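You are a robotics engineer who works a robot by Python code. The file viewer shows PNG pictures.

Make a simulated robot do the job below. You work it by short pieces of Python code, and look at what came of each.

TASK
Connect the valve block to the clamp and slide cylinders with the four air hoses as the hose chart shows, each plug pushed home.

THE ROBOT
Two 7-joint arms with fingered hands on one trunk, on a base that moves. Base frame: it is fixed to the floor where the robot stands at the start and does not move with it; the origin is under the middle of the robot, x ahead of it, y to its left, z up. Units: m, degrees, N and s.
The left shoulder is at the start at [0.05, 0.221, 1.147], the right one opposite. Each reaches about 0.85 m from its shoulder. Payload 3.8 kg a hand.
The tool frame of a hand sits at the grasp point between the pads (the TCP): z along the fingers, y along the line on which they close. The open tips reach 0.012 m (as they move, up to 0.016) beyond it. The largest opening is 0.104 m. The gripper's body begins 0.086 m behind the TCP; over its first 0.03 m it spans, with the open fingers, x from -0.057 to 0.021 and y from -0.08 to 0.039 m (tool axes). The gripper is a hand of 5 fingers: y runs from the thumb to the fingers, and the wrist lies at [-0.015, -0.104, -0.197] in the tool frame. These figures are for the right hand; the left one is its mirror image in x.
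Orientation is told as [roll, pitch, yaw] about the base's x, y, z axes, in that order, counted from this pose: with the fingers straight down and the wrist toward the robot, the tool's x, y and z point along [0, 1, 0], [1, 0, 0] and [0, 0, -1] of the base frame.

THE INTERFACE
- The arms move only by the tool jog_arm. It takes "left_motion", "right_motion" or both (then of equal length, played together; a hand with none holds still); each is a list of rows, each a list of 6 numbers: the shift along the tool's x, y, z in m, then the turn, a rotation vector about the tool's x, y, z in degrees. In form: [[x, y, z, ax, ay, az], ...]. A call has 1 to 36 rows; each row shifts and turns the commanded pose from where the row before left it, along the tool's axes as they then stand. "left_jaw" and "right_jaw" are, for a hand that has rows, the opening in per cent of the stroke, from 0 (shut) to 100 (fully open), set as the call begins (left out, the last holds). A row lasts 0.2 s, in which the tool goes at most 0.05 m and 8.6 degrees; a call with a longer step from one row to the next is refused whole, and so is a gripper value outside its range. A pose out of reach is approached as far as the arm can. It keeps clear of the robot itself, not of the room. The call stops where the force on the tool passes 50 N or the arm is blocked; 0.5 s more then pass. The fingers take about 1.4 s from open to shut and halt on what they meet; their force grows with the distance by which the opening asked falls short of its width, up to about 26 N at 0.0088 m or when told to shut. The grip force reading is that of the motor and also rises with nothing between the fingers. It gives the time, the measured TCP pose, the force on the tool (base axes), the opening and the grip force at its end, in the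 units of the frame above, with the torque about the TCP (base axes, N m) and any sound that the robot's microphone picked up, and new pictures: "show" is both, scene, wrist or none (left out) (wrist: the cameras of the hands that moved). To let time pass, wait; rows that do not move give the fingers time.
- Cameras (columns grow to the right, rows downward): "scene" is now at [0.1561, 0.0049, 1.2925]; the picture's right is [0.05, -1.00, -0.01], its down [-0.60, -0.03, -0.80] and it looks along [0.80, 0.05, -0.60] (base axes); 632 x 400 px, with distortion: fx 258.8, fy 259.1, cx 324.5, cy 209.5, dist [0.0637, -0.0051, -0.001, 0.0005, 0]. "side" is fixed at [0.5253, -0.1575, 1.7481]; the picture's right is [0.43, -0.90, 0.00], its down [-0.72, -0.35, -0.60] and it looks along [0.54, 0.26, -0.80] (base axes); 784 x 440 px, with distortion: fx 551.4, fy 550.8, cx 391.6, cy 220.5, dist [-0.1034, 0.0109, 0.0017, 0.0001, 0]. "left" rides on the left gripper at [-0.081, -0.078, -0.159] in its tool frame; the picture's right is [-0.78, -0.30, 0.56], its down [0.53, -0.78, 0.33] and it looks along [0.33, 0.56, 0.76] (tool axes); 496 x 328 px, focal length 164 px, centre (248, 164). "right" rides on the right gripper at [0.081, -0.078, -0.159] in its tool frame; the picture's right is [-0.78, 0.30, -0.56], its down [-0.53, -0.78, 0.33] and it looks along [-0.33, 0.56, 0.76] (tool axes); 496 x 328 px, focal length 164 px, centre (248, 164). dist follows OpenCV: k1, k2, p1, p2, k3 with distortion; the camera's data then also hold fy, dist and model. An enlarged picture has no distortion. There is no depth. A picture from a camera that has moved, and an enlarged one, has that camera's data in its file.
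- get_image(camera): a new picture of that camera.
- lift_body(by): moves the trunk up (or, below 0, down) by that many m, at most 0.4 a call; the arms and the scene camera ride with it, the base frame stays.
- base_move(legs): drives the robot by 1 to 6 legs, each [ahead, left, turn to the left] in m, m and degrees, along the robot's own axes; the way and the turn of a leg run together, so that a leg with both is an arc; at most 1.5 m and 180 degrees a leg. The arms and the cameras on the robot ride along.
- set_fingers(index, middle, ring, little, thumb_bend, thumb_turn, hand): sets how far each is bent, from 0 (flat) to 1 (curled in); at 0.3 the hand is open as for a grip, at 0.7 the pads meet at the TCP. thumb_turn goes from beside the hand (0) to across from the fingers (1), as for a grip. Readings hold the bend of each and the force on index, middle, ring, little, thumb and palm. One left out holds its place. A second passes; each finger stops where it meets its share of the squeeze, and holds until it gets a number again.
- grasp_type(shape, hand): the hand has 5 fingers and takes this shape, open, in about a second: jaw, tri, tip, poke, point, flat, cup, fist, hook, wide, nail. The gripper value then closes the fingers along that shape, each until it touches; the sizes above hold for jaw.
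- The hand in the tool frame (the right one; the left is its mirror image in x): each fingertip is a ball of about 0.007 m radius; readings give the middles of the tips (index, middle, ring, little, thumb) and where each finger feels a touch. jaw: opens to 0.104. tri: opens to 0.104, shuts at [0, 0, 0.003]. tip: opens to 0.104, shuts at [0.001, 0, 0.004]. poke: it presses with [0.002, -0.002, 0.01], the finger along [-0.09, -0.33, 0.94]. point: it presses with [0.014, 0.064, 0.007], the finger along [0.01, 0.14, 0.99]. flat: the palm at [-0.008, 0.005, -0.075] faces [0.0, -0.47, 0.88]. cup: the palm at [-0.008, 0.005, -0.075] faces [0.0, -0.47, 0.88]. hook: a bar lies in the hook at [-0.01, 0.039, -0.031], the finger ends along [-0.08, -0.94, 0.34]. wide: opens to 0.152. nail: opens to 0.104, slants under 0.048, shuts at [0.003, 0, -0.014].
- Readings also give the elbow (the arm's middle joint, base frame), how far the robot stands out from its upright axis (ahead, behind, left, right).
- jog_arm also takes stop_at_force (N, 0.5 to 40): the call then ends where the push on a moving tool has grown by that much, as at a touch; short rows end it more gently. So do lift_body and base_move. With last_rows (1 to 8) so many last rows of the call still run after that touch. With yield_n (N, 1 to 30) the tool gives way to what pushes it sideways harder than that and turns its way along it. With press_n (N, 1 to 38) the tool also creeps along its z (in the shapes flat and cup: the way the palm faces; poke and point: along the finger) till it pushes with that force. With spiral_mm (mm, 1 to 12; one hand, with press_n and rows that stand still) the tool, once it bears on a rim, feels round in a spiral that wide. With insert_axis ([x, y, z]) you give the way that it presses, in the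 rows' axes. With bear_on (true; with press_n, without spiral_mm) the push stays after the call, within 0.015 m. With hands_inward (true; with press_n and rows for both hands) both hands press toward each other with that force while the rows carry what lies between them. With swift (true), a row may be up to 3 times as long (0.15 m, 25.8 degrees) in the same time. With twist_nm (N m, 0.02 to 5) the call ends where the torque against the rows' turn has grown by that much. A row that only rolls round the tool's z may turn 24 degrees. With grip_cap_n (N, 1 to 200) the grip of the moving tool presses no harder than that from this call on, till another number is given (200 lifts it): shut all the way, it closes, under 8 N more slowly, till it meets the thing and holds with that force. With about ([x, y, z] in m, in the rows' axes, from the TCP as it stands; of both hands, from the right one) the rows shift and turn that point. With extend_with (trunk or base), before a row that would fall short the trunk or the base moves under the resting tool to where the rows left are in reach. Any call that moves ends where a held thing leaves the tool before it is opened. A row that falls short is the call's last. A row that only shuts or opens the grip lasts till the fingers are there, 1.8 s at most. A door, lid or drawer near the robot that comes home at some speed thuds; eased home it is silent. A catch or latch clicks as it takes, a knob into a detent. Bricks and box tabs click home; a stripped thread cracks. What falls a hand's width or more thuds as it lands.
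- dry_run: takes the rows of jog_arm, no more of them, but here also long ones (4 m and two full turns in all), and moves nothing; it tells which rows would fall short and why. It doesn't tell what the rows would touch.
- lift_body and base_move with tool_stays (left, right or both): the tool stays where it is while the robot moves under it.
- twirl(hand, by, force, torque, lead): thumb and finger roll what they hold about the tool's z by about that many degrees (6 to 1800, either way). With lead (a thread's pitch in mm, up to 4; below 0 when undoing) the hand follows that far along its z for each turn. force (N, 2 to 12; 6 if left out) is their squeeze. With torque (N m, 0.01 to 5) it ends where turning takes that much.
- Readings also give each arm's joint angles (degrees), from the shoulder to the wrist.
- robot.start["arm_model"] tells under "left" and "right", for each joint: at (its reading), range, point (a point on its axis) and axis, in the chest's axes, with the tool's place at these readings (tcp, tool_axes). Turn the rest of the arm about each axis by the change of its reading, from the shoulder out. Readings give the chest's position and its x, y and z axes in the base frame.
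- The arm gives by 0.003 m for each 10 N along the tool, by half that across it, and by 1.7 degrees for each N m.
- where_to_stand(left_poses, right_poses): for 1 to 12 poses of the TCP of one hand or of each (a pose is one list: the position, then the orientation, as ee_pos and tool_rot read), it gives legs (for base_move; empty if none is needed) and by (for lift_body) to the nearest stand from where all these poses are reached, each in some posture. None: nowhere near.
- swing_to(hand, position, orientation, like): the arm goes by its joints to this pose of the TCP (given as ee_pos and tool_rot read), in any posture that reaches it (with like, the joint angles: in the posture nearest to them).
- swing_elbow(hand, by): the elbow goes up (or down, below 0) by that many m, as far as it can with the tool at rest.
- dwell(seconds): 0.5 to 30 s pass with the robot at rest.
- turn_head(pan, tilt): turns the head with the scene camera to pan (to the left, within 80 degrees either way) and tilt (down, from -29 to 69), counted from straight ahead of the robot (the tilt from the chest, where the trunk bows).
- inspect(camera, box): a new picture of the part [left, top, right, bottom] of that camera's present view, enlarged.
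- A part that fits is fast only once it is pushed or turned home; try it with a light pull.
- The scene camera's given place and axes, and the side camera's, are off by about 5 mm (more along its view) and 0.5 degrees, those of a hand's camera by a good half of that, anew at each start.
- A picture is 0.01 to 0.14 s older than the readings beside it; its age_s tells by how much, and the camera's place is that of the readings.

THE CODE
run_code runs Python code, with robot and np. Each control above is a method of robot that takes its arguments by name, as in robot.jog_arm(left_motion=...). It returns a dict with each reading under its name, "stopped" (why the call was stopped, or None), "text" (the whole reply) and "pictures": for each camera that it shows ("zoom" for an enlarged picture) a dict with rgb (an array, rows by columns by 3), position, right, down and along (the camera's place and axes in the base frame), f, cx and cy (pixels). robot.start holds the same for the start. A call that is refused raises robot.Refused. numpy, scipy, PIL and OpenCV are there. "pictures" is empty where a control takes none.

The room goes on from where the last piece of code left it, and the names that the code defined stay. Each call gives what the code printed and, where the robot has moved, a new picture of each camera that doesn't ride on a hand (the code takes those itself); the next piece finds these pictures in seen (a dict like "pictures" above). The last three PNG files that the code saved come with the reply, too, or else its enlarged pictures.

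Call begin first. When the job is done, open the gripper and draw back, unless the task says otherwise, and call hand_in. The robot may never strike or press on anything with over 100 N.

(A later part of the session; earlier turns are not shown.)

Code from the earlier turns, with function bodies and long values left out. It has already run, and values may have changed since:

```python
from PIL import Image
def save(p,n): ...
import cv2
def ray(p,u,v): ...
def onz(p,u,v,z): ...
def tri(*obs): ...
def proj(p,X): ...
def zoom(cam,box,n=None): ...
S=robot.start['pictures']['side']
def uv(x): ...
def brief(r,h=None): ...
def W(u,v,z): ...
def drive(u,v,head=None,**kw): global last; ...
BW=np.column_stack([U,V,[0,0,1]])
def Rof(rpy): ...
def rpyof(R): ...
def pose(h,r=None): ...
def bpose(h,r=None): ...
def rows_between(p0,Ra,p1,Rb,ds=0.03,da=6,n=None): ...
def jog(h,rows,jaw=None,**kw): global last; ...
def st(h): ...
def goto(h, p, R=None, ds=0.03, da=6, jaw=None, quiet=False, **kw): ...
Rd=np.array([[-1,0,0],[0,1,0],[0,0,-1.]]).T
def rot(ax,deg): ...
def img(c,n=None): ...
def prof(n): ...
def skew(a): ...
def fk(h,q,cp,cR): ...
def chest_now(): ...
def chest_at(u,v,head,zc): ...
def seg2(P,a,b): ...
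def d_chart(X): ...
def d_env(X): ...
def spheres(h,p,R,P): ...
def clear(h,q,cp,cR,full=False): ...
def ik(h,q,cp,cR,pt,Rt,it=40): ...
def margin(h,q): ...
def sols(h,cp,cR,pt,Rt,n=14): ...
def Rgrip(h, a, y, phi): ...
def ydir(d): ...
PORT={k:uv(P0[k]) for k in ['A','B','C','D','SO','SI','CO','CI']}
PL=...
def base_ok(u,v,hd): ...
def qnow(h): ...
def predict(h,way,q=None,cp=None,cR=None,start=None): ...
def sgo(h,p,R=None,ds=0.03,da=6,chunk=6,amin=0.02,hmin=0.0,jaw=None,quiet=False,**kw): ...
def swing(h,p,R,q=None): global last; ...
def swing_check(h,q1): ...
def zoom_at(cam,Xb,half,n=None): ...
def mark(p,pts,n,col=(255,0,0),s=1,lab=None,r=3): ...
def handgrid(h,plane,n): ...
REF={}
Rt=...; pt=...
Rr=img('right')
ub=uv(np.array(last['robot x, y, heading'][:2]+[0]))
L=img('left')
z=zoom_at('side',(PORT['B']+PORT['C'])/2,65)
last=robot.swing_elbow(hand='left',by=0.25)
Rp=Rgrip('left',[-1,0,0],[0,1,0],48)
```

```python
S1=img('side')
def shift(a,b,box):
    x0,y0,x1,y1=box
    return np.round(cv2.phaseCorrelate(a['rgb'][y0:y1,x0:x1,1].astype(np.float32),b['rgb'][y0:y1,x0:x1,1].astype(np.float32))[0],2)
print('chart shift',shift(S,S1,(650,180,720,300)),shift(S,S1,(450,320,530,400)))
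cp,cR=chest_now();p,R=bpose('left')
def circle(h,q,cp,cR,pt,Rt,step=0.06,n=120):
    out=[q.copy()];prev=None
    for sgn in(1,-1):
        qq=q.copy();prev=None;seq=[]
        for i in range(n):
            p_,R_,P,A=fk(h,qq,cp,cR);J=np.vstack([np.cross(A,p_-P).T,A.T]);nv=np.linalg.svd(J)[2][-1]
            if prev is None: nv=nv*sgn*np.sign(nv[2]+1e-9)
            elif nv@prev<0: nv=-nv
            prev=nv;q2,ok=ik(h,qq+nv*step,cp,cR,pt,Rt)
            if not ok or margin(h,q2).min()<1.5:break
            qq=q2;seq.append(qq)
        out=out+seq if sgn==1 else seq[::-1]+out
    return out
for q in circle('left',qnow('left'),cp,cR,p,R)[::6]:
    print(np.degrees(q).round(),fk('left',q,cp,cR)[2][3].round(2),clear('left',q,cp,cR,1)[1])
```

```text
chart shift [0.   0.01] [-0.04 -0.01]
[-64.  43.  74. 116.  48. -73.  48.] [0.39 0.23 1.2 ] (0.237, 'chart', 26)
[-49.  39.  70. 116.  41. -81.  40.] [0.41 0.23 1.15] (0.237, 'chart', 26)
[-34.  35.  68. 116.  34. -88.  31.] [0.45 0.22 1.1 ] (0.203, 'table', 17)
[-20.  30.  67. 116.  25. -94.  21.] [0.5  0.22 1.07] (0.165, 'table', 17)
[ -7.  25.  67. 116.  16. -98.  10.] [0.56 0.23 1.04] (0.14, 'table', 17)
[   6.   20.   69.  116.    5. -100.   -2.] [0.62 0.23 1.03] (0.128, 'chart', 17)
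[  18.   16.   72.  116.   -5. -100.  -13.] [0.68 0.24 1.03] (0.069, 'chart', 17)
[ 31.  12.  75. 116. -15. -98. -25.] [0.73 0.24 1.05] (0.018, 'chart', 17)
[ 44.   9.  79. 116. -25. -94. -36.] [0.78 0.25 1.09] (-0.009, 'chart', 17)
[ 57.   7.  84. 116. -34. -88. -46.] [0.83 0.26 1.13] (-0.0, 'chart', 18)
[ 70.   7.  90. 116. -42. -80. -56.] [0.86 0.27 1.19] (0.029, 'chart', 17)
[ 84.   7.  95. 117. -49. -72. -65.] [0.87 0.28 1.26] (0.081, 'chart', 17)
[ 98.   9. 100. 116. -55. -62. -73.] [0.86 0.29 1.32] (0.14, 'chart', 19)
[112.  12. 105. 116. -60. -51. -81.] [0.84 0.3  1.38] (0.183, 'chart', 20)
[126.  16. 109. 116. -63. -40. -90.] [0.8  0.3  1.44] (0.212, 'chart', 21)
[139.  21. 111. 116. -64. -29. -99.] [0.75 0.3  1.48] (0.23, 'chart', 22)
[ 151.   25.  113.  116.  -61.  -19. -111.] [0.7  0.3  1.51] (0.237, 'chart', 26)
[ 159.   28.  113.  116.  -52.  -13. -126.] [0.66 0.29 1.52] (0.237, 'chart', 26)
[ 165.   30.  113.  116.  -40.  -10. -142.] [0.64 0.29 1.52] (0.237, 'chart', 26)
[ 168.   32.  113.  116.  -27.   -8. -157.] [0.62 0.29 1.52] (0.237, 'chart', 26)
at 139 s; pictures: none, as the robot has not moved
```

```python
print(robot.dry_run(left_motion=[[0.1,0,-0.05,0,0,0]]))
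cp,cR=chest_now()
print(predict('left',[([0.6191,0.5793,1.0509],Rd)],np.radians([-25.3,29.7,84.4,131.8,46.2,-108.3,10.2]),cp,cR)['q'],'actual [-26.9, 31.8, 67.1, 116.8, 29.9, -90.9, 25.2]')
c2=chest_at(0.7769,-0.451,-64.7,1.354)
print(predict('left',[([0.719,0.22,1.2],rot('z',-30)@Rd)],np.radians([-30.4,89.2,58.0,124.3,92.8,-78.1,20.7]),*c2)['q'],'actual [-41.4, 46.2, 78.7, 114.3, 61.0, -88.7, 9.3]')
print(predict('left',[([1.0203,-0.1517,1.3],rot('z',-65)@Rd)],np.radians([-41.0,63.5,59.6,114.1,99.8,-81.4,-36.1]),*c2)['q'],'actual [-34.4, 113.4, 65.9, 139.2, 89.5, -80.0, 71.0]')
print(predict('left',[([0.66,0.15,1.2],rot('z',-15)@Rd)],np.radians([-41.4,46.2,78.7,114.3,61.0,-88.7,9.3]),*c2)['q'],'actual [-44.1, 31.2, 87.3, 131.7, 55.8, -97.0, 19.9]')
for tgt,Rt in [([0.6,0.5,1.2],Rd),([0.62,0.5,1.1],Rd),([0.75,0.55,1.2],rot('z',-30)@Rd)]:
    for seed in ([44,115,-70,118,53,-45,82],[20,90,-40,110,60,-60,60]):
        q1,ok=ik('left',np.radians(seed),cp,cR,np.array(tgt),Rt)
        q0=qnow('left');path=np.array([fk('left',q0+(q1-q0)*t,cp,cR)[0] for t in np.linspace(0,1,9)])
        print(np.degrees(q1).round(),ok,swing_check('left',q1),path.min(0),path.max(0))
```

```text
{'stopped': None, 'text': 'every row is in reach\nleft fingertips at the last pose, as now bent (base frame): [[0.751, 0.237, 1.097], [0.734, 0.228, 1.148], [0.719, 0.234, 1.157], [0.708, 0.239, 1.163], [0.736, 0.215, 1.098]]', 'every row is in reach': '', 'left fingertips at the last pose, as now bent (base frame)': [[0.751, 0.237, 1.097], [0.734, 0.228, 1.148], [0.719, 0.234, 1.157], [0.708, 0.239, 1.163], [0.736, 0.215, 1.098]], 'pictures': {}}
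[-23.  31.  67. 117.  27. -93.  23.] actual [-26.9, 31.8, 67.1, 116.8, 29.9, -90.9, 25.2]
[-37.  46.  77. 114.  59. -92.   8.] actual [-41.4, 46.2, 78.7, 114.3, 61.0, -88.7, 9.3]
[-36. 113.  67. 139.  89. -80.  71.] actual [-34.4, 113.4, 65.9, 139.2, 89.5, -80.0, 71.0]
[-44.  32.  87. 131.  56. -97.  20.] actual [-44.1, 31.2, 87.3, 131.7, 55.8, -97.0, 19.9]
[ 93. 145. -70. 131.  74. -83.  50.] True ((0.141, 'wall', 10), (0.081, 'chart', 17)) [0.4059 0.4059 1.0498] [0.7231 0.6318 1.7427]
[ 93. 145. -70. 131.  74. -83.  50.] True ((0.141, 'wall', 10), (0.081, 'chart', 17)) [0.4059 0.4059 1.0498] [0.7229 0.6318 1.7427]
[ 83. 146. -87. 135.  61. -65.  63.] True ((0.143, 'wall', 10), (0.08, 'chart', 17)) [0.4085 0.3946 1.0498] [0.8196 0.6273 1.7608]
[ 83. 146. -87. 135.  61. -65.  63.] True ((0.143, 'wall', 10), (0.08, 'chart', 17)) [0.4085 0.3946 1.0498] [0.8198 0.6273 1.7607]
[ 46. 135. -51. 116.  99. -47.  33.] True ((0.129, 'wall', 10), (0.065, 'chart', 17)) [0.4442 0.4854 1.0498] [0.9243 0.6487 1.7299]
[ 38. 140. -50. 116. 106. -40.  31.] True ((0.129, 'wall', 10), (0.061, 'chart', 17)) [0.4383 0.4813 1.0498] [0.9396 0.6484 1.7295]
at 141 s; pictures: scene, side
```

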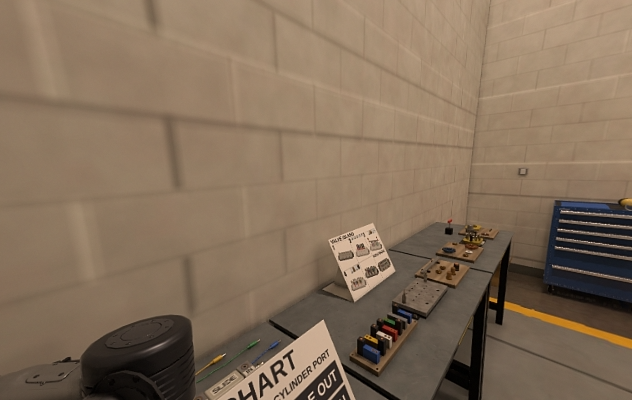

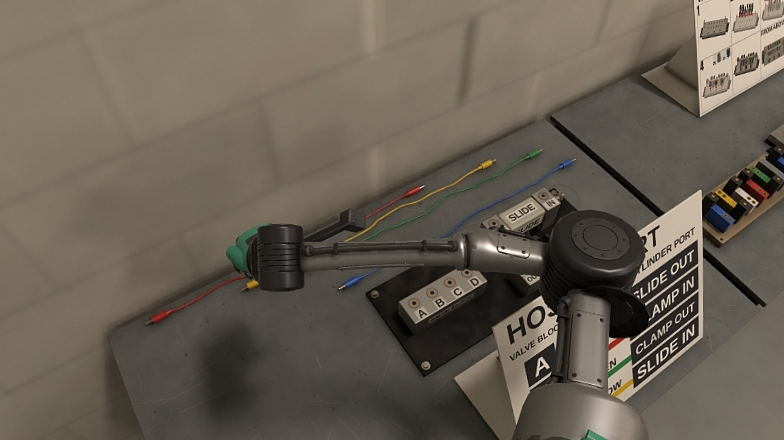

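```python
sgo('left',[0.60,0.58,1.12],Rd)
r=drive(0.72,-0.45);st('left')
cp,cR=chest_now()
p,R=bpose('left')
C=circle('left',qnow('left'),cp,cR,p,R)
i0=int(np.argmin([np.abs(c-qnow('left')).max() for c in C]))
qlow=min(C,key=lambda c:abs(c[0]-np.radians(-15)))
print(np.degrees(qlow),swing_check('left',qlow))
for tgt,Rt in [([0.72,0.25,1.02],Rd),([0.9,0.2,1.25],rot('z',-40)@Rd),([0.7,0.3,1.15],Rd)]:
    q,ok=ik('left',qlow,cp,cR,np.array(tgt),Rt);print(tgt,ok)
    for c in circle('left',q,cp,cR,np.array(tgt),Rt)[::10]:print('   ',np.degrees(c).round(),fk('left',c,cp,cR)[2][3].round(2),clear('left',c,cp,cR,1)[1])
```

```text
left t 143.7 p [0.6025 0.5773 1.1189] x [-1. -0.  0.] y [-0.  1. -0.] z [-0. -0. -1.] F [-0.1 -0.2  0.3] open 0.0134 g 0.1 elb [0.863 0.297 1.279] q [88.1, 10.1, 85.0, 117.3, -57.0, -79.1, -63.7]
   err 0.0038 0.2 [(0.175, 'wall', 1), (0.102, 'chart', 17)]
base uv [ 0.7199 -0.454 ] -64.6 None
left t 147.1 p [0.5979 0.2267 1.1196] x [-1.   -0.01  0.  ] y [-0.01  1.   -0.  ] z [ 0. -0. -1.] F [ 0.1 -0.3  0.1] open 0.0134 g 0.0 elb [ 0.86  -0.055  1.282] q [88.1, 10.1, 85.0, 117.3, -57.0, -79.1, -63.7]
[ -14.6298   35.8275   73.0186  117.3215   26.686  -105.1075   16.0196] ((0.212, 'chart', 10), (0.243, 'table', 17))
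[0.72, 0.25, 1.02] True
    [-64.  62.  62. 110.  44. -71.  66.] [ 0.44 -0.04  1.23] (0.149, 'chart', 26)
    [-39.  53.  50. 110.  35. -80.  55.] [ 0.45 -0.06  1.16] (0.149, 'chart', 26)
    [-17.  39.  46. 110.  22. -89.  39.] [ 0.51 -0.09  1.09] (0.149, 'chart', 26)
    [  1.  25.  49. 110.   5. -93.  20.] [ 0.59 -0.11  1.04] (0.149, 'chart', 26)
    [ 19.  12.  56. 110. -11. -92.   1.] [ 0.69 -0.13  1.03] (0.149, 'chart', 26)
    [ 38.   2.  67. 110. -27. -86. -17.] [ 0.79 -0.14  1.07] (0.149, 'chart', 26)
    [ 58.  -4.  80. 110. -40. -75. -33.] [ 0.86 -0.13  1.14] (0.149, 'chart', 26)
    [ 79.  -5.  95. 110. -50. -62. -48.] [ 0.9  -0.12  1.23] (0.149, 'chart', 26)
    [101.  -1. 109. 110. -58. -46. -62.] [ 0.89 -0.1   1.33] (0.149, 'chart', 26)
    [120.   8. 121. 110. -61. -29. -78.] [ 0.84 -0.08  1.42] (0.149, 'chart', 26)
    [ 135.   18.  128.  110.  -53.  -15. -101.] [ 0.78 -0.06  1.47] (0.149, 'chart', 26)
    [ 142.   24.  130.  110.  -33.  -10. -127.] [ 0.74 -0.05  1.48] (0.149, 'chart', 26)
    [ 146.   27.  132.  110.  -11.   -8. -153.] [ 0.72 -0.04  1.49] (0.149, 'chart', 26)
[0.9, 0.2, 1.25] True
    [ 167.   89. -141.  100.   74.  -83.   33.] [0.54 0.03 1.31] (0.297, 'chart', 26)
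    [ 143.   90. -117.  100.   74.  -84.   33.] [0.54 0.03 1.31] (0.297, 'chart', 26)
    [119.  90. -92. 100.  74. -84.  32.] [0.54 0.03 1.31] (0.297, 'chart', 26)
    [ 94.  90. -68. 100.  74. -84.  32.] [0.54 0.03 1.31] (0.298, 'chart', 26)
    [ 70.  89. -43. 100.  74. -84.  32.] [0.54 0.03 1.31] (0.297, 'chart', 26)
    [ 46.  89. -19. 100.  73. -85.  32.] [0.54 0.03 1.3 ] (0.298, 'chart', 26)
    [ 33.  79.   2. 100.  65. -93.  29.] [0.57 0.04 1.26] (0.298, 'chart', 26)
    [  39.   59.   11.  100.   46. -108.   19.] [0.63 0.03 1.2 ] (0.283, 'chart', 17)
[0.7, 0.3, 1.15] True
    [ 158.   21.  122.   99. -161.  -15.   -9.] [ 0.69 -0.08  1.53] (0.205, 'chart', 26)
    [ 151.   17.  119.   99. -135.  -18.  -29.] [ 0.73 -0.08  1.52] (0.205, 'chart', 26)
    [ 139.   12.  112.   99. -110.  -28.  -45.] [ 0.78 -0.08  1.49] (0.205, 'chart', 26)
    [121.   7. 101.  99. -90. -44. -50.] [ 0.84 -0.08  1.43] (0.205, 'chart', 26)
    [101.   5.  88.  99. -74. -62. -46.] [ 0.87 -0.08  1.34] (0.205, 'chart', 26)
    [ 81.   8.  75.  99. -59. -79. -39.] [ 0.86 -0.06  1.25] (0.205, 'chart', 26)
    [ 62.  15.  63.  99. -42. -93. -27.] [ 0.82 -0.05  1.17] (0.205, 'chart', 26)
    [  44.   26.   55.   99.  -23. -102.  -12.] [ 0.74 -0.03  1.12] (0.205, 'chart', 26)
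    [  26.   37.   50.   99.   -2. -106.    5.] [ 0.66 -0.02  1.1 ] (0.205, 'chart', 26)
    [   8.   49.   49.   99.   18. -104.   22.] [ 0.57 -0.02  1.12] (0.205, 'chart', 26)
    [-15.  59.  55.  99.  35. -97.  35.] [ 0.51 -0.02  1.17] (0.205, 'chart', 26)
    [-41.  66.  68.  99.  47. -89.  44.] [ 0.47 -0.02  1.22] (0.205, 'chart', 26)
at 147 s; pictures: scene, side
```

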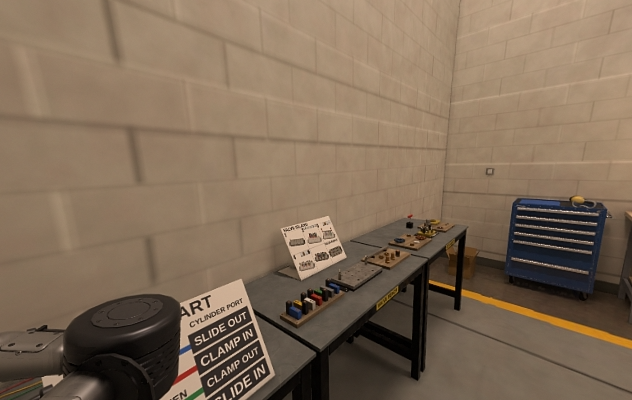

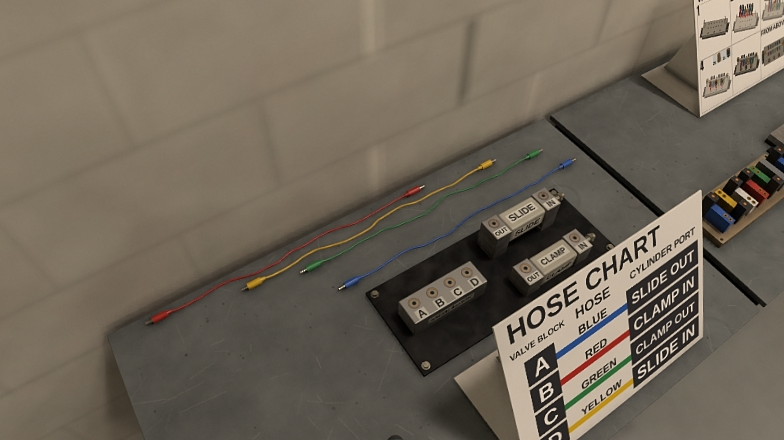

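```python
def swing_q(h,q1,step=25,amin=0.03,hmin=0.03):
    global last
    wh,wa=swing_check(h,q1)
    if wh[0]<hmin or wa[0]<amin: raise RuntimeError((wh,wa))
    q0=qnow(h);n=max(1,int(np.ceil(np.degrees(np.abs(q1-q0).max())/step)))
    for i in range(1,n+1):
        q=q0+(q1-q0)*i/n;p,R=fk(h,q,*chest_now())[:2]
        last=robot.swing_to(hand=h,position=[float(x) for x in BW@p],orientation=[float(x) for x in rpyof(BW@R)],like=[float(x) for x in np.degrees(q)])
        d=np.degrees(np.abs(qnow(h)-q).max())
        if last['stopped'] or d>15: st(h);raise RuntimeError(('swing off',d,last['stopped']))
    st(h);print(clear(h,qnow(h),*chest_now(),1))
swing_q('left',qlow)
cp,cR=chest_now()
q1,ok=ik('left',np.radians([44,105,-70,110,53,-45,82]),cp,cR,np.array([0.62,0.25,1.02]),Rd)
q0=qnow('left');path=np.array([fk('left',q0+(q1-q0)*t,cp,cR)[0] for t in np.linspace(0,1,9)])
print(np.degrees(q1).round(),ok,swing_check('left',q1),path.min(0),path.max(0))
```

```text
left t 151.3 p [0.5343 0.2646 1.1405] x [-0.97 -0.22 -0.05] y [-0.23  0.95  0.22] z [-0.    0.23 -0.97] F [-0.4 -0.3  0.1] open 0.0134 g 0.0 elb [ 0.808 -0.037  1.18 ] q [65.2, 18.0, 82.7, 117.4, -34.2, -82.3, -45.3]
Traceback (most recent call last):
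  File "code27", line 12, in <module>
    swing_q('left',qlow)
    ~~~~~~~^^^^^^^^^^^^^
  File "code27", line 10, in swing_q
    if last['stopped'] or d>15: st(h);raise RuntimeError(('swing off',d,last['stopped']))
                                      ^^^^^^^^^^^^^^^^^^^^^^^^^^^^^^^^^^^^^^^^^^^^^^^^^^^
RuntimeError: ('swing off', np.float64(18.19190272699621), None)
at 151 s; pictures: scene, side
```

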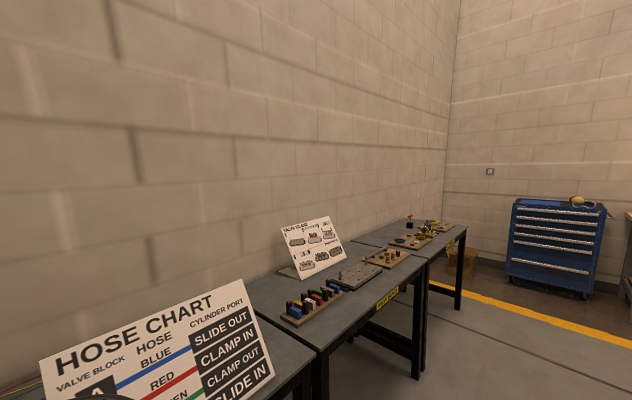

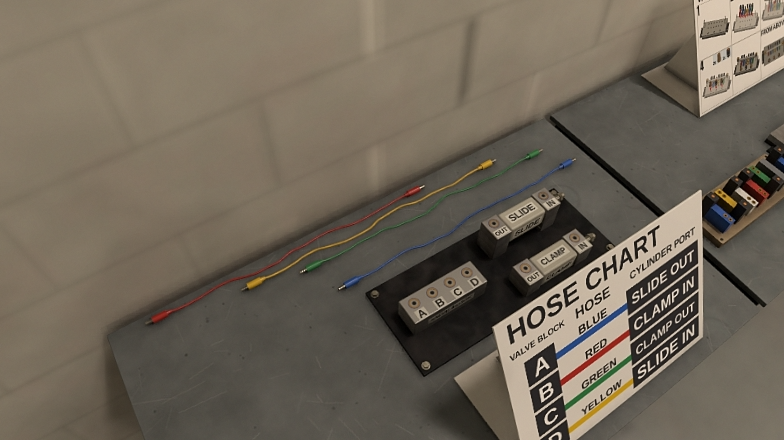

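```python
print(swing_check('left',qlow))
p,R=fk('left',qlow,*chest_now())[:2]
swing('left',p,R,np.degrees(qlow));print(np.degrees(qlow).round())
cp,cR=chest_now()
q1,ok=ik('left',np.radians([44,105,-70,110,53,-45,82]),cp,cR,np.array([0.62,0.25,1.02]),Rd)
q0=qnow('left');path=np.array([fk('left',q0+(q1-q0)*t,cp,cR)[0] for t in np.linspace(0,1,9)])
print(np.degrees(q1).round(),ok,swing_check('left',q1),path)
```

```text
((0.213, 'chart', 10), (0.243, 'table', 17))
left t 156.7 p [0.5962 0.2281 1.1206] x [-1.   -0.01 -0.  ] y [-0.01  1.   -0.  ] z [ 0. -0. -1.] F [-0.2 -0.4 -1.3] open 0.0134 g 0.0 elb [ 0.451 -0.101  1.12 ] q [-33.0, 39.8, 76.9, 117.4, 39.0, -97.9, 27.5]
[(0.213, 'chart', 10), (0.284, 'chart', 26)]
[ -15.   36.   73.  117.   27. -105.   16.]
[ 40. 128. -80. 111.  59. -32.  84.] True ((0.035, 'chart', 10), (0.147, 'chart', 26)) [[0.597  0.2269 1.1221]
 [0.7539 0.2346 1.1319]
 [0.874  0.206  1.1374]
 [0.9447 0.1706 1.1252]
 [0.9638 0.1543 1.0965]
 [0.9345 0.1679 1.0634]
 [0.8615 0.2035 1.0385]
 [0.7523 0.2393 1.0264]
 [0.62   0.2499 1.02  ]]
at 157 s; pictures: scene, side
```

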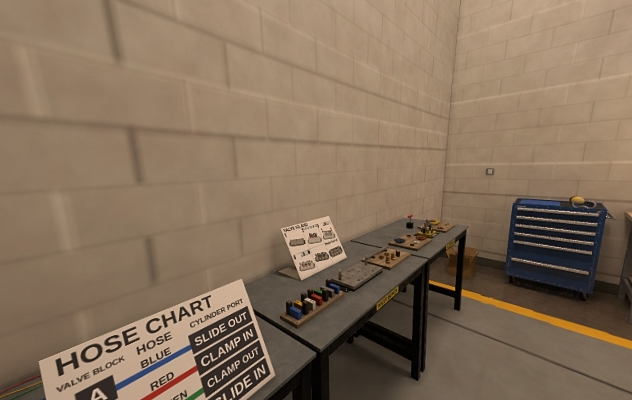

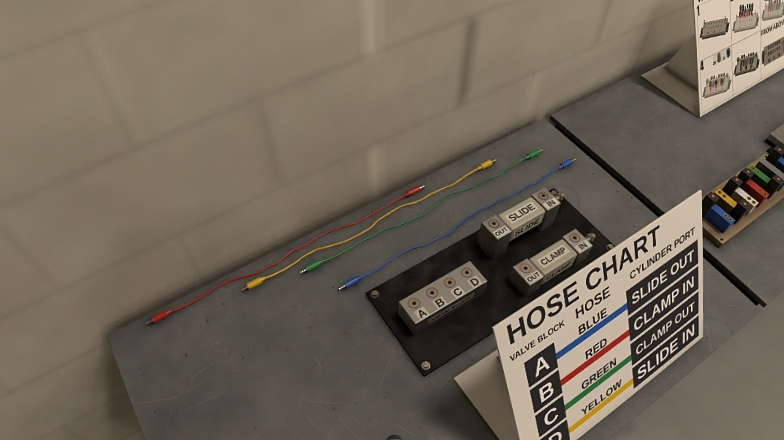

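```python
sgo('left',[0.70,0.15,1.25],rot('z',-20)@Rd)
sgo('left',[0.95,0.08,1.25],rot('z',-50)@Rd)
cp,cR=chest_now();p,R=bpose('left')
ss=sols('left',cp,cR,p,R,60)
for a,q in sorted(ss,key=lambda a:a[1][0]):
    if q[4]>0 and q[5]<0: print(np.degrees(q).round(),fk('left',q,cp,cR)[2][3].round(2),swing_check('left',q))
```

```text
left t 161.3 p [0.701  0.1496 1.2511] x [-0.94  0.34  0.  ] y [ 0.34  0.94 -0.  ] z [-0. -0. -1.] F [0.2 0.4 0.8] open 0.0134 g 0.0 elb [ 0.453 -0.041  1.203] q [-39.2, 59.7, 88.6, 125.3, 64.4, -110.4, 34.3]
   err 0.0016 0.2 [(0.24, 'chart', 10), (0.344, 'table', 17)]
left t 164.5 p [0.9508 0.0796 1.2489] x [-0.64  0.77  0.  ] y [0.77 0.64 0.  ] z [-0.  0. -1.] F [ 0.3  0.2 -0.6] open 0.0134 g 0.0 elb [0.555 0.033 1.324] q [-43.5, 94.9, 70.1, 115.8, 78.2, -84.5, 43.5]
   err 0.0014 0.2 [(0.266, 'chart', 7), (0.365, 'chart', 26)]
[-28.  96.  54. 116.  79. -83.  44.] [0.55 0.03 1.33] ((0.265, 'chart', 7), (0.364, 'chart', 26))
[-15.  97.  39. 116.  81. -81.  44.] [0.55 0.03 1.34] ((0.265, 'chart', 7), (0.364, 'chart', 26))
[-14.  97.  38. 116.  81. -81.  44.] [0.55 0.03 1.34] ((0.265, 'chart', 7), (0.364, 'chart', 26))
[ -9.  98.  33. 116.  81. -80.  44.] [0.55 0.03 1.35] ((0.265, 'chart', 7), (0.364, 'chart', 26))
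[ -7.  98.  31. 116.  82. -80.  45.] [0.55 0.03 1.35] ((0.265, 'chart', 7), (0.364, 'chart', 26))
[ -5.  99.  29. 116.  82. -79.  45.] [0.55 0.03 1.35] ((0.265, 'chart', 7), (0.364, 'chart', 26))
[  8. 108.  11. 116.  88. -71.  45.] [0.54 0.01 1.39] ((0.265, 'chart', 7), (0.365, 'chart', 26))
[  9. 146. -10. 116. 121. -37.  35.] [ 0.57 -0.09  1.53] ((0.265, 'chart', 7), (0.364, 'chart', 26))
[  9. 146. -10. 116. 121. -37.  35.] [ 0.57 -0.09  1.53] ((0.265, 'chart', 7), (0.364, 'chart', 26))
[  9. 145. -10. 116. 120. -38.  35.] [ 0.56 -0.09  1.53] ((0.265, 'chart', 7), (0.364, 'chart', 26))
[  9. 145. -10. 116. 120. -38.  35.] [ 0.56 -0.09  1.53] ((0.265, 'chart', 7), (0.364, 'chart', 26))
[  9. 145. -10. 116. 120. -38.  35.] [ 0.56 -0.09  1.53] ((0.265, 'chart', 7), (0.365, 'chart', 26))
[  9. 145. -10. 116. 120. -38.  35.] [ 0.56 -0.09  1.53] ((0.265, 'chart', 7), (0.365, 'chart', 26))
[  9. 144.  -9. 116. 119. -39.  36.] [ 0.56 -0.09  1.53] ((0.265, 'chart', 7), (0.364, 'chart', 26))
[  9. 144.  -9. 116. 119. -39.  36.] [ 0.56 -0.09  1.53] ((0.265, 'chart', 7), (0.364, 'chart', 26))
[  9. 141.  -8. 116. 116. -41.  38.] [ 0.56 -0.08  1.52] ((0.265, 'chart', 7), (0.364, 'chart', 26))
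[ 11. 122.   1. 116.  98. -58.  45.] [ 0.53 -0.02  1.45] ((0.265, 'chart', 7), (0.364, 'chart', 26))
[  43.   57.    0.  116.   53. -112.   31.] [0.65 0.03 1.19] ((0.209, 'chart', 7), (0.272, 'chart', 17))
[  43.   57.    0.  116.   53. -112.   31.] [0.65 0.03 1.19] ((0.209, 'chart', 7), (0.272, 'chart', 17))
[  43.   56.    0.  116.   52. -113.   31.] [0.65 0.03 1.19] ((0.209, 'chart', 7), (0.271, 'chart', 17))
[  43.   55.    1.  116.   51. -114.   30.] [0.66 0.03 1.19] ((0.206, 'chart', 7), (0.268, 'chart', 17))
[  44.   67.   -6.  116.   61. -105.   36.] [0.62 0.04 1.23] ((0.224, 'chart', 7), (0.295, 'chart', 17))
[  45.   70.   -9.  116.   64. -102.   38.] [0.61 0.04 1.24] ((0.228, 'chart', 7), (0.304, 'chart', 17))
[  46.   72.  -10.  116.   65. -101.   38.] [0.6  0.04 1.24] ((0.23, 'chart', 7), (0.309, 'chart', 17))
[ 48.  74. -14. 116.  67. -98.  39.] [0.59 0.04 1.26] ((0.234, 'chart', 7), (0.317, 'chart', 17))
[ 48.  74. -14. 116.  67. -98.  39.] [0.59 0.04 1.26] ((0.234, 'chart', 7), (0.317, 'chart', 17))
[ 48.  75. -14. 116.  67. -98.  39.] [0.59 0.04 1.26] ((0.234, 'chart', 7), (0.318, 'chart', 17))
[ 50.  77. -17. 116.  69. -96.  40.] [0.59 0.04 1.26] ((0.237, 'chart', 7), (0.324, 'chart', 17))
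[ 70.  83. -40. 116.  74. -90.  42.] [0.57 0.04 1.29] ((0.244, 'chart', 7), (0.345, 'chart', 26))
[ 70.  83. -41. 116.  74. -90.  42.] [0.57 0.04 1.29] ((0.244, 'chart', 7), (0.346, 'chart', 26))
[ 80.  84. -51. 116.  75. -89.  43.] [0.57 0.04 1.3 ] ((0.244, 'chart', 7), (0.346, 'chart', 26))
[ 87.  85. -59. 116.  75. -88.  43.] [0.56 0.04 1.3 ] ((0.245, 'chart', 7), (0.346, 'chart', 26))
[102.  85. -74. 116.  76. -87.  43.] [0.56 0.04 1.31] ((0.245, 'chart', 7), (0.346, 'chart', 26))
[113.  85. -86. 116.  77. -86.  43.] [0.56 0.04 1.32] ((0.244, 'chart', 7), (0.345, 'chart', 26))
[ 167.   83. -143.  116.   81.  -81.   44.] [0.55 0.03 1.34] ((0.242, 'chart', 7), (0.34, 'chart', 26))
at 164 s; pictures: scene, side
```

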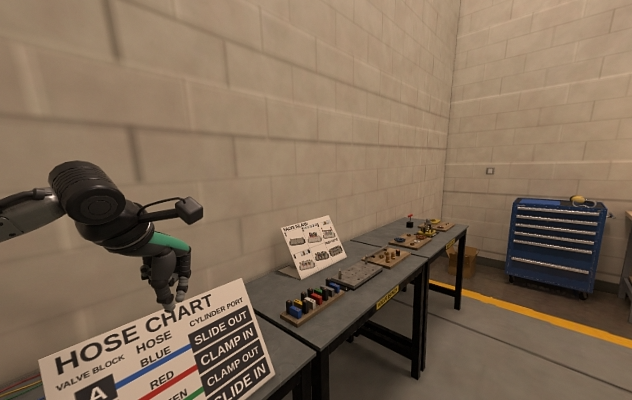

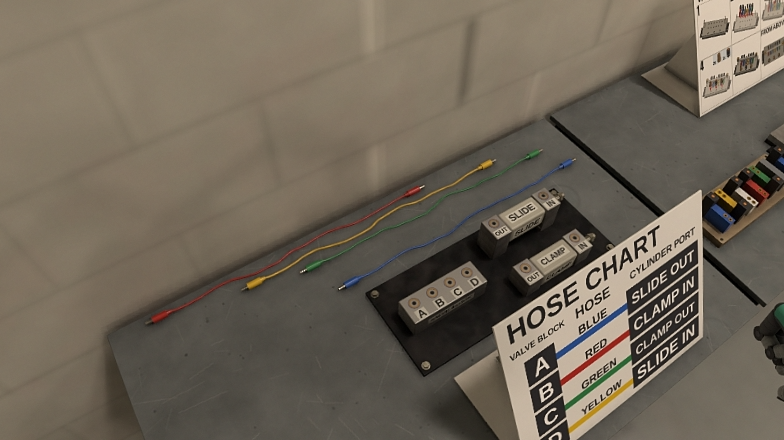

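```python
cw=chest_at(0.72,-0.10,-65,1.294)
Rp=Rgrip('left',[-1,0,0],[0,1,0],48)
TASKS={'v':[([0.76,0.63,0.84],Rd),([0.4,0.63,0.85],Rd),([0.4,0.63,0.85],Rp)],
       'SO':[([0.9,0.557,1.02],Rgrip('left',[0,0,-1],ydir(-45),48)),([1.03,0.557,0.93],Rgrip('left',[0,0,-1],ydir(-45),48))],
       'CO':[([0.9,0.5,1.02],Rgrip('left',[0,0,-1],ydir(-30),48)),([1.03,0.456,0.905],Rgrip('left',[0,0,-1],ydir(-30),48))],
       'A':[([0.82,0.507,0.91],Rgrip('left',[0,0,-1],ydir(-80),48))],
       'y1':[([0.6,0.73,0.84],Rp)],
       'turn':[([0.96,0.63,0.95],Rd),([0.96,0.63,0.84],Rd),([0.75,0.6,0.98],rot('z',-90)@Rd),([0.6,0.55,0.86],rot('z',-170)@Rd)]}
for seed in ([-5,99,29,116,82,-79,45],[11,122,1,116,98,-58,45],[50,77,-17,116,69,-96,40],[80,84,-51,116,75,-89,43],[102,85,-74,116,76,-87,43]):
    pr=predict('left',[([0.7,0.62,1.05],rot('z',-15)@Rd)],np.radians(seed),*cw);print(seed,pr)
    for nm,way in TASKS.items(): print('     ',nm,predict('left',way,np.radians(pr['q']),*cw))
```

```text
[-5, 99, 29, 116, 82, -79, 45] {'ok': True, 'hand': (0.127, 'wall', 2), 'arm': (0.176, 'chart', 21), 'margin': 17.2, 'q': array([-22.,  43.,  57., 107.,  37., -84.,  20.])}
      v {'ok': True, 'hand': (0.024, 'plate', 11), 'arm': (0.076, 'valve', 26), 'margin': 19.8, 'q': array([-38.,  38.,  42.,  76.,  -8., -60.,  32.])}
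      SO {'ok': True, 'hand': (0.028, 'slide', 8), 'arm': (0.041, 'chart', 19), 'margin': 31.6, 'q': array([ 24.,  33.,  19.,  59.,  67., -62.,  -7.])}
      CO {'ok': True, 'hand': (0.014, 'slide', 6), 'arm': (-0.016, 'chart', 22), 'margin': 31.2, 'q': array([  2.,  15.,  23.,  95.,  42., -53.,  22.])}
      A {'ok': True, 'hand': (0.032, 'valve', 8), 'arm': (0.099, 'wall', 25), 'margin': 19.0, 'q': array([  7.,  44.,  30.,  54.,  87., -96., -44.])}
      y1 {'ok': True, 'hand': (0.02, 'table', 10), 'arm': (0.078, 'table', 26), 'margin': 31.9, 'q': array([ 21.,  49.,  -6.,  34., -10., -62.,  38.])}
      turn {'ok': True, 'hand': (0.023, 'plate', 11), 'arm': (0.004, 'chart', 19), 'margin': 12.5, 'q': array([ -10.,   67.,    5.,   43.,   95., -103., -154.])}
[11, 122, 1, 116, 98, -58, 45] {'ok': True, 'hand': (0.127, 'wall', 2), 'arm': (0.19, 'chart', 26), 'margin': 18.5, 'q': array([ 32., 125., -66., 107.,  74., -29.,  63.])}
      v {'ok': True, 'hand': (0.024, 'plate', 11), 'arm': (0.075, 'valve', 26), 'margin': 5.7, 'q': array([  7.,  94., -81.,  76.,  34., -48.,  92.])}
      SO {'ok': True, 'hand': (0.028, 'slide', 8), 'arm': (0.111, 'valve', 26), 'margin': 1.1, 'q': array([ 62.,  68., -91.,  59., 163., -28., -29.])}
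      CO {'ok': False, 'hand': (0.016, 'slide', 6), 'arm': (0.04, 'chart', 25), 'margin': 1.1, 'q': array([-65., 134.,   0.,  95., 131.,  33.,  53.])}
      A {'ok': False, 'hand': (0.047, 'valve', 9), 'arm': (0.127, 'wall', 25), 'margin': 1.1, 'q': array([ 109.,   91., -146.,   72.,  163.,  -57.,  -59.])}
      y1 {'ok': True, 'hand': (0.02, 'table', 10), 'arm': (0.078, 'table', 26), 'margin': 24.9, 'q': array([ 32.,  61., -56.,  34.,  25., -60.,  51.])}
      turn {'ok': True, 'hand': (0.023, 'plate', 11), 'arm': (0.039, 'chart', 19), 'margin': 6.8, 'q': array([  37.,   82.,  -85.,   43.,  140.,  -88., -162.])}
[50, 77, -17, 116, 69, -96, 40] {'ok': True, 'hand': (0.127, 'wall', 2), 'arm': (0.191, 'chart', 26), 'margin': 22.7, 'q': array([ 43., 123., -72., 107.,  72., -34.,  59.])}
      v {'ok': True, 'hand': (0.024, 'plate', 11), 'arm': (0.075, 'valve', 26), 'margin': 5.5, 'q': array([ 17.,  94., -91.,  76.,  34., -48.,  92.])}
      SO {'ok': True, 'hand': (0.028, 'slide', 8), 'arm': (0.111, 'valve', 26), 'margin': 1.1, 'q': array([ 62.,  68., -91.,  59., 163., -28., -29.])}
      CO {'ok': False, 'hand': (0.014, 'slide', 6), 'arm': (0.04, 'chart', 25), 'margin': 12.8, 'q': array([  69.,   77., -107.,   95.,  -14.,  -12.,  159.])}
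      A {'ok': False, 'hand': (0.047, 'valve', 9), 'arm': (0.127, 'wall', 25), 'margin': 1.1, 'q': array([ 109.,   91., -146.,   72.,  163.,  -57.,  -59.])}
      y1 {'ok': True, 'hand': (0.02, 'table', 10), 'arm': (0.077, 'table', 26), 'margin': 26.9, 'q': array([ 38.,  62., -70.,  34.,  33., -59.,  53.])}
      turn {'ok': True, 'hand': (0.023, 'plate', 11), 'arm': (0.044, 'chart', 19), 'margin': 9.1, 'q': array([  44.,   82.,  -94.,   43.,  142.,  -88., -162.])}
[80, 84, -51, 116, 75, -89, 43] {'ok': True, 'hand': (0.127, 'wall', 2), 'arm': (0.19, 'chart', 26), 'margin': 22.9, 'q': array([ 69., 120., -85., 107.,  67., -46.,  53.])}
      v {'ok': True, 'hand': (0.024, 'plate', 11), 'arm': (0.075, 'valve', 26), 'margin': 5.3, 'q': array([  42.,   95., -113.,   76.,   32.,  -49.,   90.])}
      SO {'ok': True, 'hand': (0.028, 'slide', 8), 'arm': (0.111, 'valve', 26), 'margin': 1.1, 'q': array([ 62.,  68., -91.,  59., 163., -28., -29.])}
      CO {'ok': True, 'hand': (0.014, 'slide', 6), 'arm': (0.04, 'chart', 25), 'margin': 3.3, 'q': array([  78.,   76., -118.,   95.,  -21.,  -13.,  169.])}
      A {'ok': False, 'hand': (0.047, 'valve', 9), 'arm': (0.127, 'wall', 25), 'margin': 1.1, 'q': array([ 109.,   91., -146.,   72.,  163.,  -57.,  -59.])}
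      y1 {'ok': True, 'hand': (0.02, 'table', 10), 'arm': (0.077, 'table', 26), 'margin': 29.6, 'q': array([ 50.,  62., -99.,  34.,  48., -56.,  58.])}
      turn {'ok': True, 'hand': (0.023, 'plate', 11), 'arm': (0.055, 'chart', 19), 'margin': 7.6, 'q': array([  62.,   82., -118.,   43.,  149.,  -86., -164.])}
[102, 85, -74, 116, 76, -87, 43] {'ok': True, 'hand': (0.127, 'wall', 2), 'arm': (0.19, 'chart', 26), 'margin': 22.9, 'q': array([ 92., 120., -97., 107.,  62., -55.,  47.])}
      v {'ok': True, 'hand': (0.024, 'plate', 11), 'arm': (0.075, 'valve', 26), 'margin': 5.3, 'q': array([  70.,   97., -137.,   76.,   30.,  -51.,   86.])}
      SO {'ok': True, 'hand': (0.028, 'slide', 8), 'arm': (0.111, 'valve', 26), 'margin': 1.1, 'q': array([ 62.,  68., -91.,  59., 163., -28., -29.])}
      CO {'ok': True, 'hand': (0.014, 'slide', 6), 'arm': (0.04, 'chart', 25), 'margin': 1.1, 'q': array([  81.,   75., -121.,   95.,  -22.,  -13.,  171.])}
      A {'ok': False, 'hand': (0.047, 'valve', 9), 'arm': (0.127, 'wall', 25), 'margin': 1.1, 'q': array([ 109.,   91., -146.,   72.,  163.,  -57.,  -59.])}
      y1 {'ok': True, 'hand': (0.02, 'table', 10), 'arm': (0.078, 'table', 26), 'margin': 24.7, 'q': array([  59.,   61., -122.,   34.,   61.,  -52.,   61.])}
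      turn {'ok': True, 'hand': (0.023, 'plate', 11), 'arm': (0.061, 'slide', 26), 'margin': 3.9, 'q': array([  79.,   79., -143.,   43.,  158.,  -85., -167.])}
at 164 s; pictures: none, as the robot has not moved
```

```python
p,R=bpose('left')
swing('left',p,R,[0,101,22,116,84,-77,45])
sgo('left',[0.72,0.22,1.15],rot('z',-15)@Rd)
sgo('left',[0.66,0.25,1.08],rot('z',-15)@Rd)
r=drive(0.72,-0.105);st('left');print(chest_now()[0])
for nm,way in TASKS.items(): print('     ',nm,predict('left',way))
```

```text
left t 168.6 p [0.9518 0.0797 1.2496] x [-0.64  0.77  0.01] y [0.77 0.64 0.  ] z [-0.  0. -1.] F [ 0.2  0.1 -1. ] open 0.0134 g 0.2 elb [0.544 0.026 1.362] q [0.4, 101.7, 21.3, 115.8, 83.9, -76.2, 44.9]
[(0.265, 'chart', 7), (0.364, 'chart', 26)]
left t 171.6 p [0.7201 0.22   1.1495] x [-0.97  0.26 -0.  ] y [0.26 0.97 0.  ] z [ 0.  0. -1.] F [ 0.  -0.8 -0.1] open 0.0134 g 0.0 elb [ 0.513 -0.048  1.117] q [-13.3, 47.5, 59.1, 117.6, 37.9, -104.1, 23.9]
   err 0.0005 0.2 [(0.125, 'chart', 10), (0.245, 'chart', 26)]
left t 173.1 p [0.6593 0.2494 1.0791] x [-0.97  0.25 -0.  ] y [ 0.25  0.97 -0.  ] z [ 0. -0. -1.] F [0.3 0.2 0.3] open 0.0134 g 0.0 elb [ 0.502 -0.088  1.088] q [-18.3, 37.6, 64.7, 111.8, 35.5, -92.7, 12.3]
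   err 0.0013 0.3 [(0.135, 'chart', 10), (0.22, 'chart', 26)]
base uv [ 0.716  -0.1001] -64.6 None
left t 176.1 p [0.6576 0.6021 1.0802] x [-0.97  0.25  0.01] y [ 0.25  0.97 -0.  ] z [-0.01 -0.   -1.  ] F [-0.3 -0.7 -0.1] open 0.0134 g 0.0 elb [0.499 0.264 1.087] q [-18.4, 37.9, 64.4, 111.7, 35.3, -92.9, 12.4]
[ 0.6965 -0.109   1.2957]
      v {'ok': True, 'hand': (0.024, 'plate', 11), 'arm': (0.076, 'valve', 26), 'margin': 24.4, 'q': array([-32.,  33.,  45.,  76., -13., -60.,  26.])}
      SO {'ok': True, 'hand': (0.028, 'slide', 8), 'arm': (0.028, 'chart', 19), 'margin': 22.5, 'q': array([ 27.,  28.,  25.,  58.,  59., -65., -10.])}
      CO {'ok': True, 'hand': (0.014, 'slide', 6), 'arm': (-0.025, 'chart', 22), 'margin': 22.2, 'q': array([  5.,   8.,  28.,  94.,  38., -57.,  15.])}
      A {'ok': True, 'hand': (0.032, 'valve', 8), 'arm': (0.099, 'wall', 25), 'margin': 15.7, 'q': array([ 11.,  40.,  34.,  53.,  78., -99., -44.])}
      y1 {'ok': True, 'hand': (0.02, 'table', 10), 'arm': (0.077, 'table', 26), 'margin': 24.4, 'q': array([ 22.,  47.,  -0.,  32., -17., -61.,  36.])}
      turn {'ok': True, 'hand': (0.023, 'plate', 11), 'arm': (-0.006, 'chart', 19), 'margin': 10.8, 'q': array([  -7.,   65.,    7.,   43.,   90., -104., -154.])}
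at 176 s; pictures: scene, side
```

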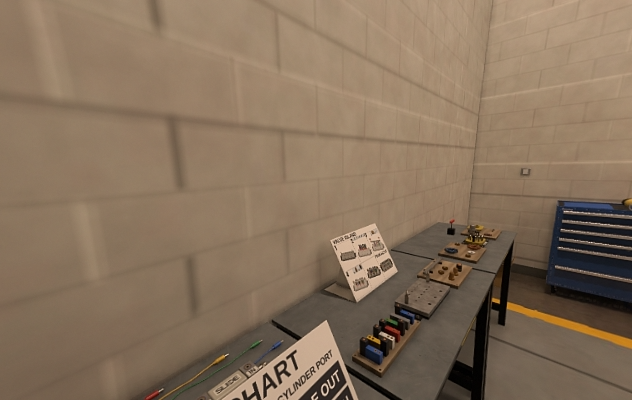

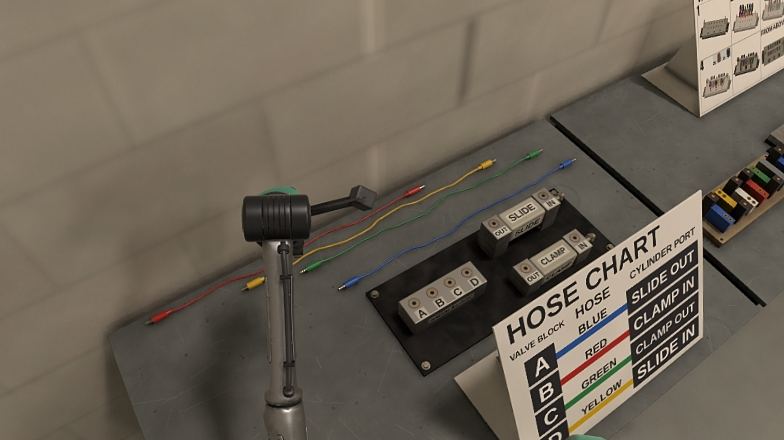

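```python
def rect(p,c,half=0.02,res=0.0002):
    n=int(round(2*half/res))+1;g=(np.arange(n)-(n-1)/2)*res
    gu,gv=np.meshgrid(c[0]+g,c[1]-g);X=np.stack([gu,gv,np.full_like(gu,c[2])],-1)@BW.T-np.array(p['position'])
    d=X@p['along'];mx=p['cx']+p['f']*(X@p['right'])/d;my=p['cy']+p['f']*(X@p['down'])/d
    return cv2.remap(p['rgb'],mx.astype(np.float32),my.astype(np.float32),cv2.INTER_LINEAR)
def find_port(p,c,half=0.024,res=0.0002):
    im=rect(p,c,half,res).astype(np.float32);s=im.sum(2)+30
    o=(im[...,0]-im[...,2])/s
    k=int(0.0125/res);yy,xx=np.mgrid[-k:k+1,-k:k+1];rr=np.hypot(xx,yy)*res
    T=np.exp(-((rr-0.008)/0.0014)**2).astype(np.float32)
    M=cv2.matchTemplate(o,T,cv2.TM_CCOEFF_NORMED);_,mv,_,(x,y)=cv2.minMaxLoc(M)
    n=im.shape[0];X=np.array([c[0]+(x+k-(n-1)/2)*res,c[1]-(y+k-(n-1)/2)*res,c[2]])
    v=im.astype(np.uint8).copy();cv2.circle(v,(x+k,y+k),int(0.0108/res),(0,255,0),1);cv2.circle(v,(x+k,y+k),1,(0,255,0),1)
    return X,mv,v
def lookat(cam,Xb,size=0.04):
    # enlarged view around a bench point, None when out of the picture
    p=img(cam);Xw=BW@np.array(Xb);d=(Xw-p['position'])@p['along'];c=proj(p,Xw);H,Wd=p['rgb'].shape[:2]
    if d<0.03 or not(12<c[0]<Wd-12 and 12<c[1]<H-12): return None
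    half=float(np.clip(p['f']*size/d*Wd/H,Wd/12,Wd/2.01));hh=half*H/Wd
    x0=np.clip(c[0]-half,0,Wd-2*half);y0=np.clip(c[1]-hh,0,H-2*hh)
    return zoom(cam,[x0,y0,x0+2*half,y0+2*hh])
OBS=[]
def sheet(ims,n,cols=8):
    h,w=ims[0].shape[:2];rows=(len(ims)+cols-1)//cols;o=np.zeros((rows*h,min(cols,len(ims))*w,3),np.uint8)
    for i,im in enumerate(ims): o[i//cols*h:(i//cols+1)*h,i%cols*w:(i%cols+1)*w]=im
    Image.fromarray((255*(o/255.)**0.75).astype(np.uint8)).save(n)
def survey(cam,keys=None):
    ims=[]
    for k in keys or PORT:
        z=lookat(cam,PORT[k],0.03)
        if z is None:continue
        X,mv,v=find_port(z,PORT[k]);cv2.putText(v,'%s %.2f'%(k,mv),(2,16),0,0.6,(255,255,0),1)
        print(k,round(mv,2),((X-PORT[k])*1000).round(1)[:2],end=' | ')
        if mv>0.6:
            OBS.append(dict(cam=cam,k=k,o=BW.T@z['position'],X=X,pose=bpose(cam) if cam in('left','right') else None,mv=mv));ims.append(v[::2,::2])
    print();return ims
ims=survey('side')
for p_,R_ in [([0.74,0.62,1.0],Rd),([0.80,0.56,1.02],rot('z',-30)@Rd),([0.84,0.58,1.02],Rgrip('left',[0,0,-1],ydir(-45),60)),([0.86,0.55,0.98],Rgrip('left',[0,0,-1],ydir(-75),48))]:
    sgo('left',p_,R_,amin=0.035,hmin=0.03);ims+=survey('left')
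sheet(ims,'a.png');img('left','b.png');
```

```text
A 0.82 [-0.6  1.2] | B 0.82 [0.4 1.4] | C 0.82 [0.2 1.6] | D 0.83 [-0.2  1.2] | SO 0.81 [0.2 0.6] | SI 0.8 [ 0.6 -2. ] | CO 0.83 [0.  0.4] | CI 0.83 [-0.6  0. ] | 
left t 180.9 p [0.74   0.6203 0.9996] x [-1.    0.01 -0.  ] y [ 0.01  1.   -0.  ] z [ 0. -0. -1.] F [-0.2 -0.4  0.9] open 0.0134 g 0.0 elb [0.538 0.276 1.075] q [-9.4, 37.5, 41.1, 104.1, 16.4, -86.6, 36.3]
   err 0.0005 0.4 [(0.132, 'wall', 1), (0.139, 'chart', 21)]
A 0.72 [-10.8 -11.6] | B 0.75 [ -8.6 -11.4] | C 0.34 [ -7.6 -11.6] | 
left t 183.3 p [0.8009 0.5603 1.0171] x [-0.87  0.5   0.  ] y [ 0.5   0.87 -0.  ] z [-0. -0. -1.] F [-0.1  0.7  0.4] open 0.0134 g 0.0 elb [0.521 0.27  1.078] q [-14.0, 38.0, 40.7, 113.6, 32.9, -83.3, 17.6]
   err 0.003 0.2 [(0.098, 'chart', 0), (0.125, 'chart', 22)]
A 0.78 [-11.4  -6.6] | B 0.8 [-9.8 -6.2] | C 0.82 [-8.8 -6. ] | D 0.82 [-7.6 -6.4] | SO 0.75 [-2.6 -5.2] | SI 0.73 [ 4.6 -7.8] | CO 0.8 [-4.2 -9.2] | 
left t 186.4 p [0.84   0.5792 1.0228] x [-0.61  0.62 -0.5 ] y [0.71 0.71 0.  ] z [ 0.35 -0.35 -0.87] F [ 0.1 -0.5 -0.1] open 0.0134 g 0.0 elb [0.565 0.297 1.081] q [-0.1, 39.2, 45.2, 87.0, 65.8, -82.4, -4.3]
   err 0.0029 0.2 [(0.13, 'wall', 2), (0.155, 'wall', 26)]
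A 0.84 [-11.6  -9.8] | B 0.66 [-9.8 -8.8] | C 0.44 [-7.6 -8.4] | D 0.87 [-7.  -9.2] | SO 0.86 [-2.8 -9. ] | SI 0.87 [  3.6 -11.4] | CO 0.89 [ -4.4 -11. ] | CI 0.9 [ -0.4 -11.4] | 
left t 189.4 p [0.8581 0.5501 0.9779] x [-0.2   0.72 -0.67] y [ 0.97  0.26 -0.  ] z [ 0.17 -0.64 -0.75] F [ 0.  -0.2 -1.4] open 0.0134 g 0.1 elb [0.623 0.344 1.126] q [21.3, 46.4, 27.5, 50.0, 80.0, -97.6, -35.5]
   err 0.0028 0.3 [(0.113, 'valve', 11), (0.071, 'wall', 25)]
A 0.75 [ -9.2 -11.6] | B 0.74 [ -8.8 -10.6] | C 0.81 [ -6.8 -10.6] | D 0.85 [ -5.8 -10.8] | SO 0.82 [  0.8 -10.6] | SI 0.5 [ 10.  -11.6] | CO 0.57 [ -1.6 -11.6] | CI 0.33 [  4.2 -11.6] |
at 191 s; pictures: scene, side, a.png, b.png
```

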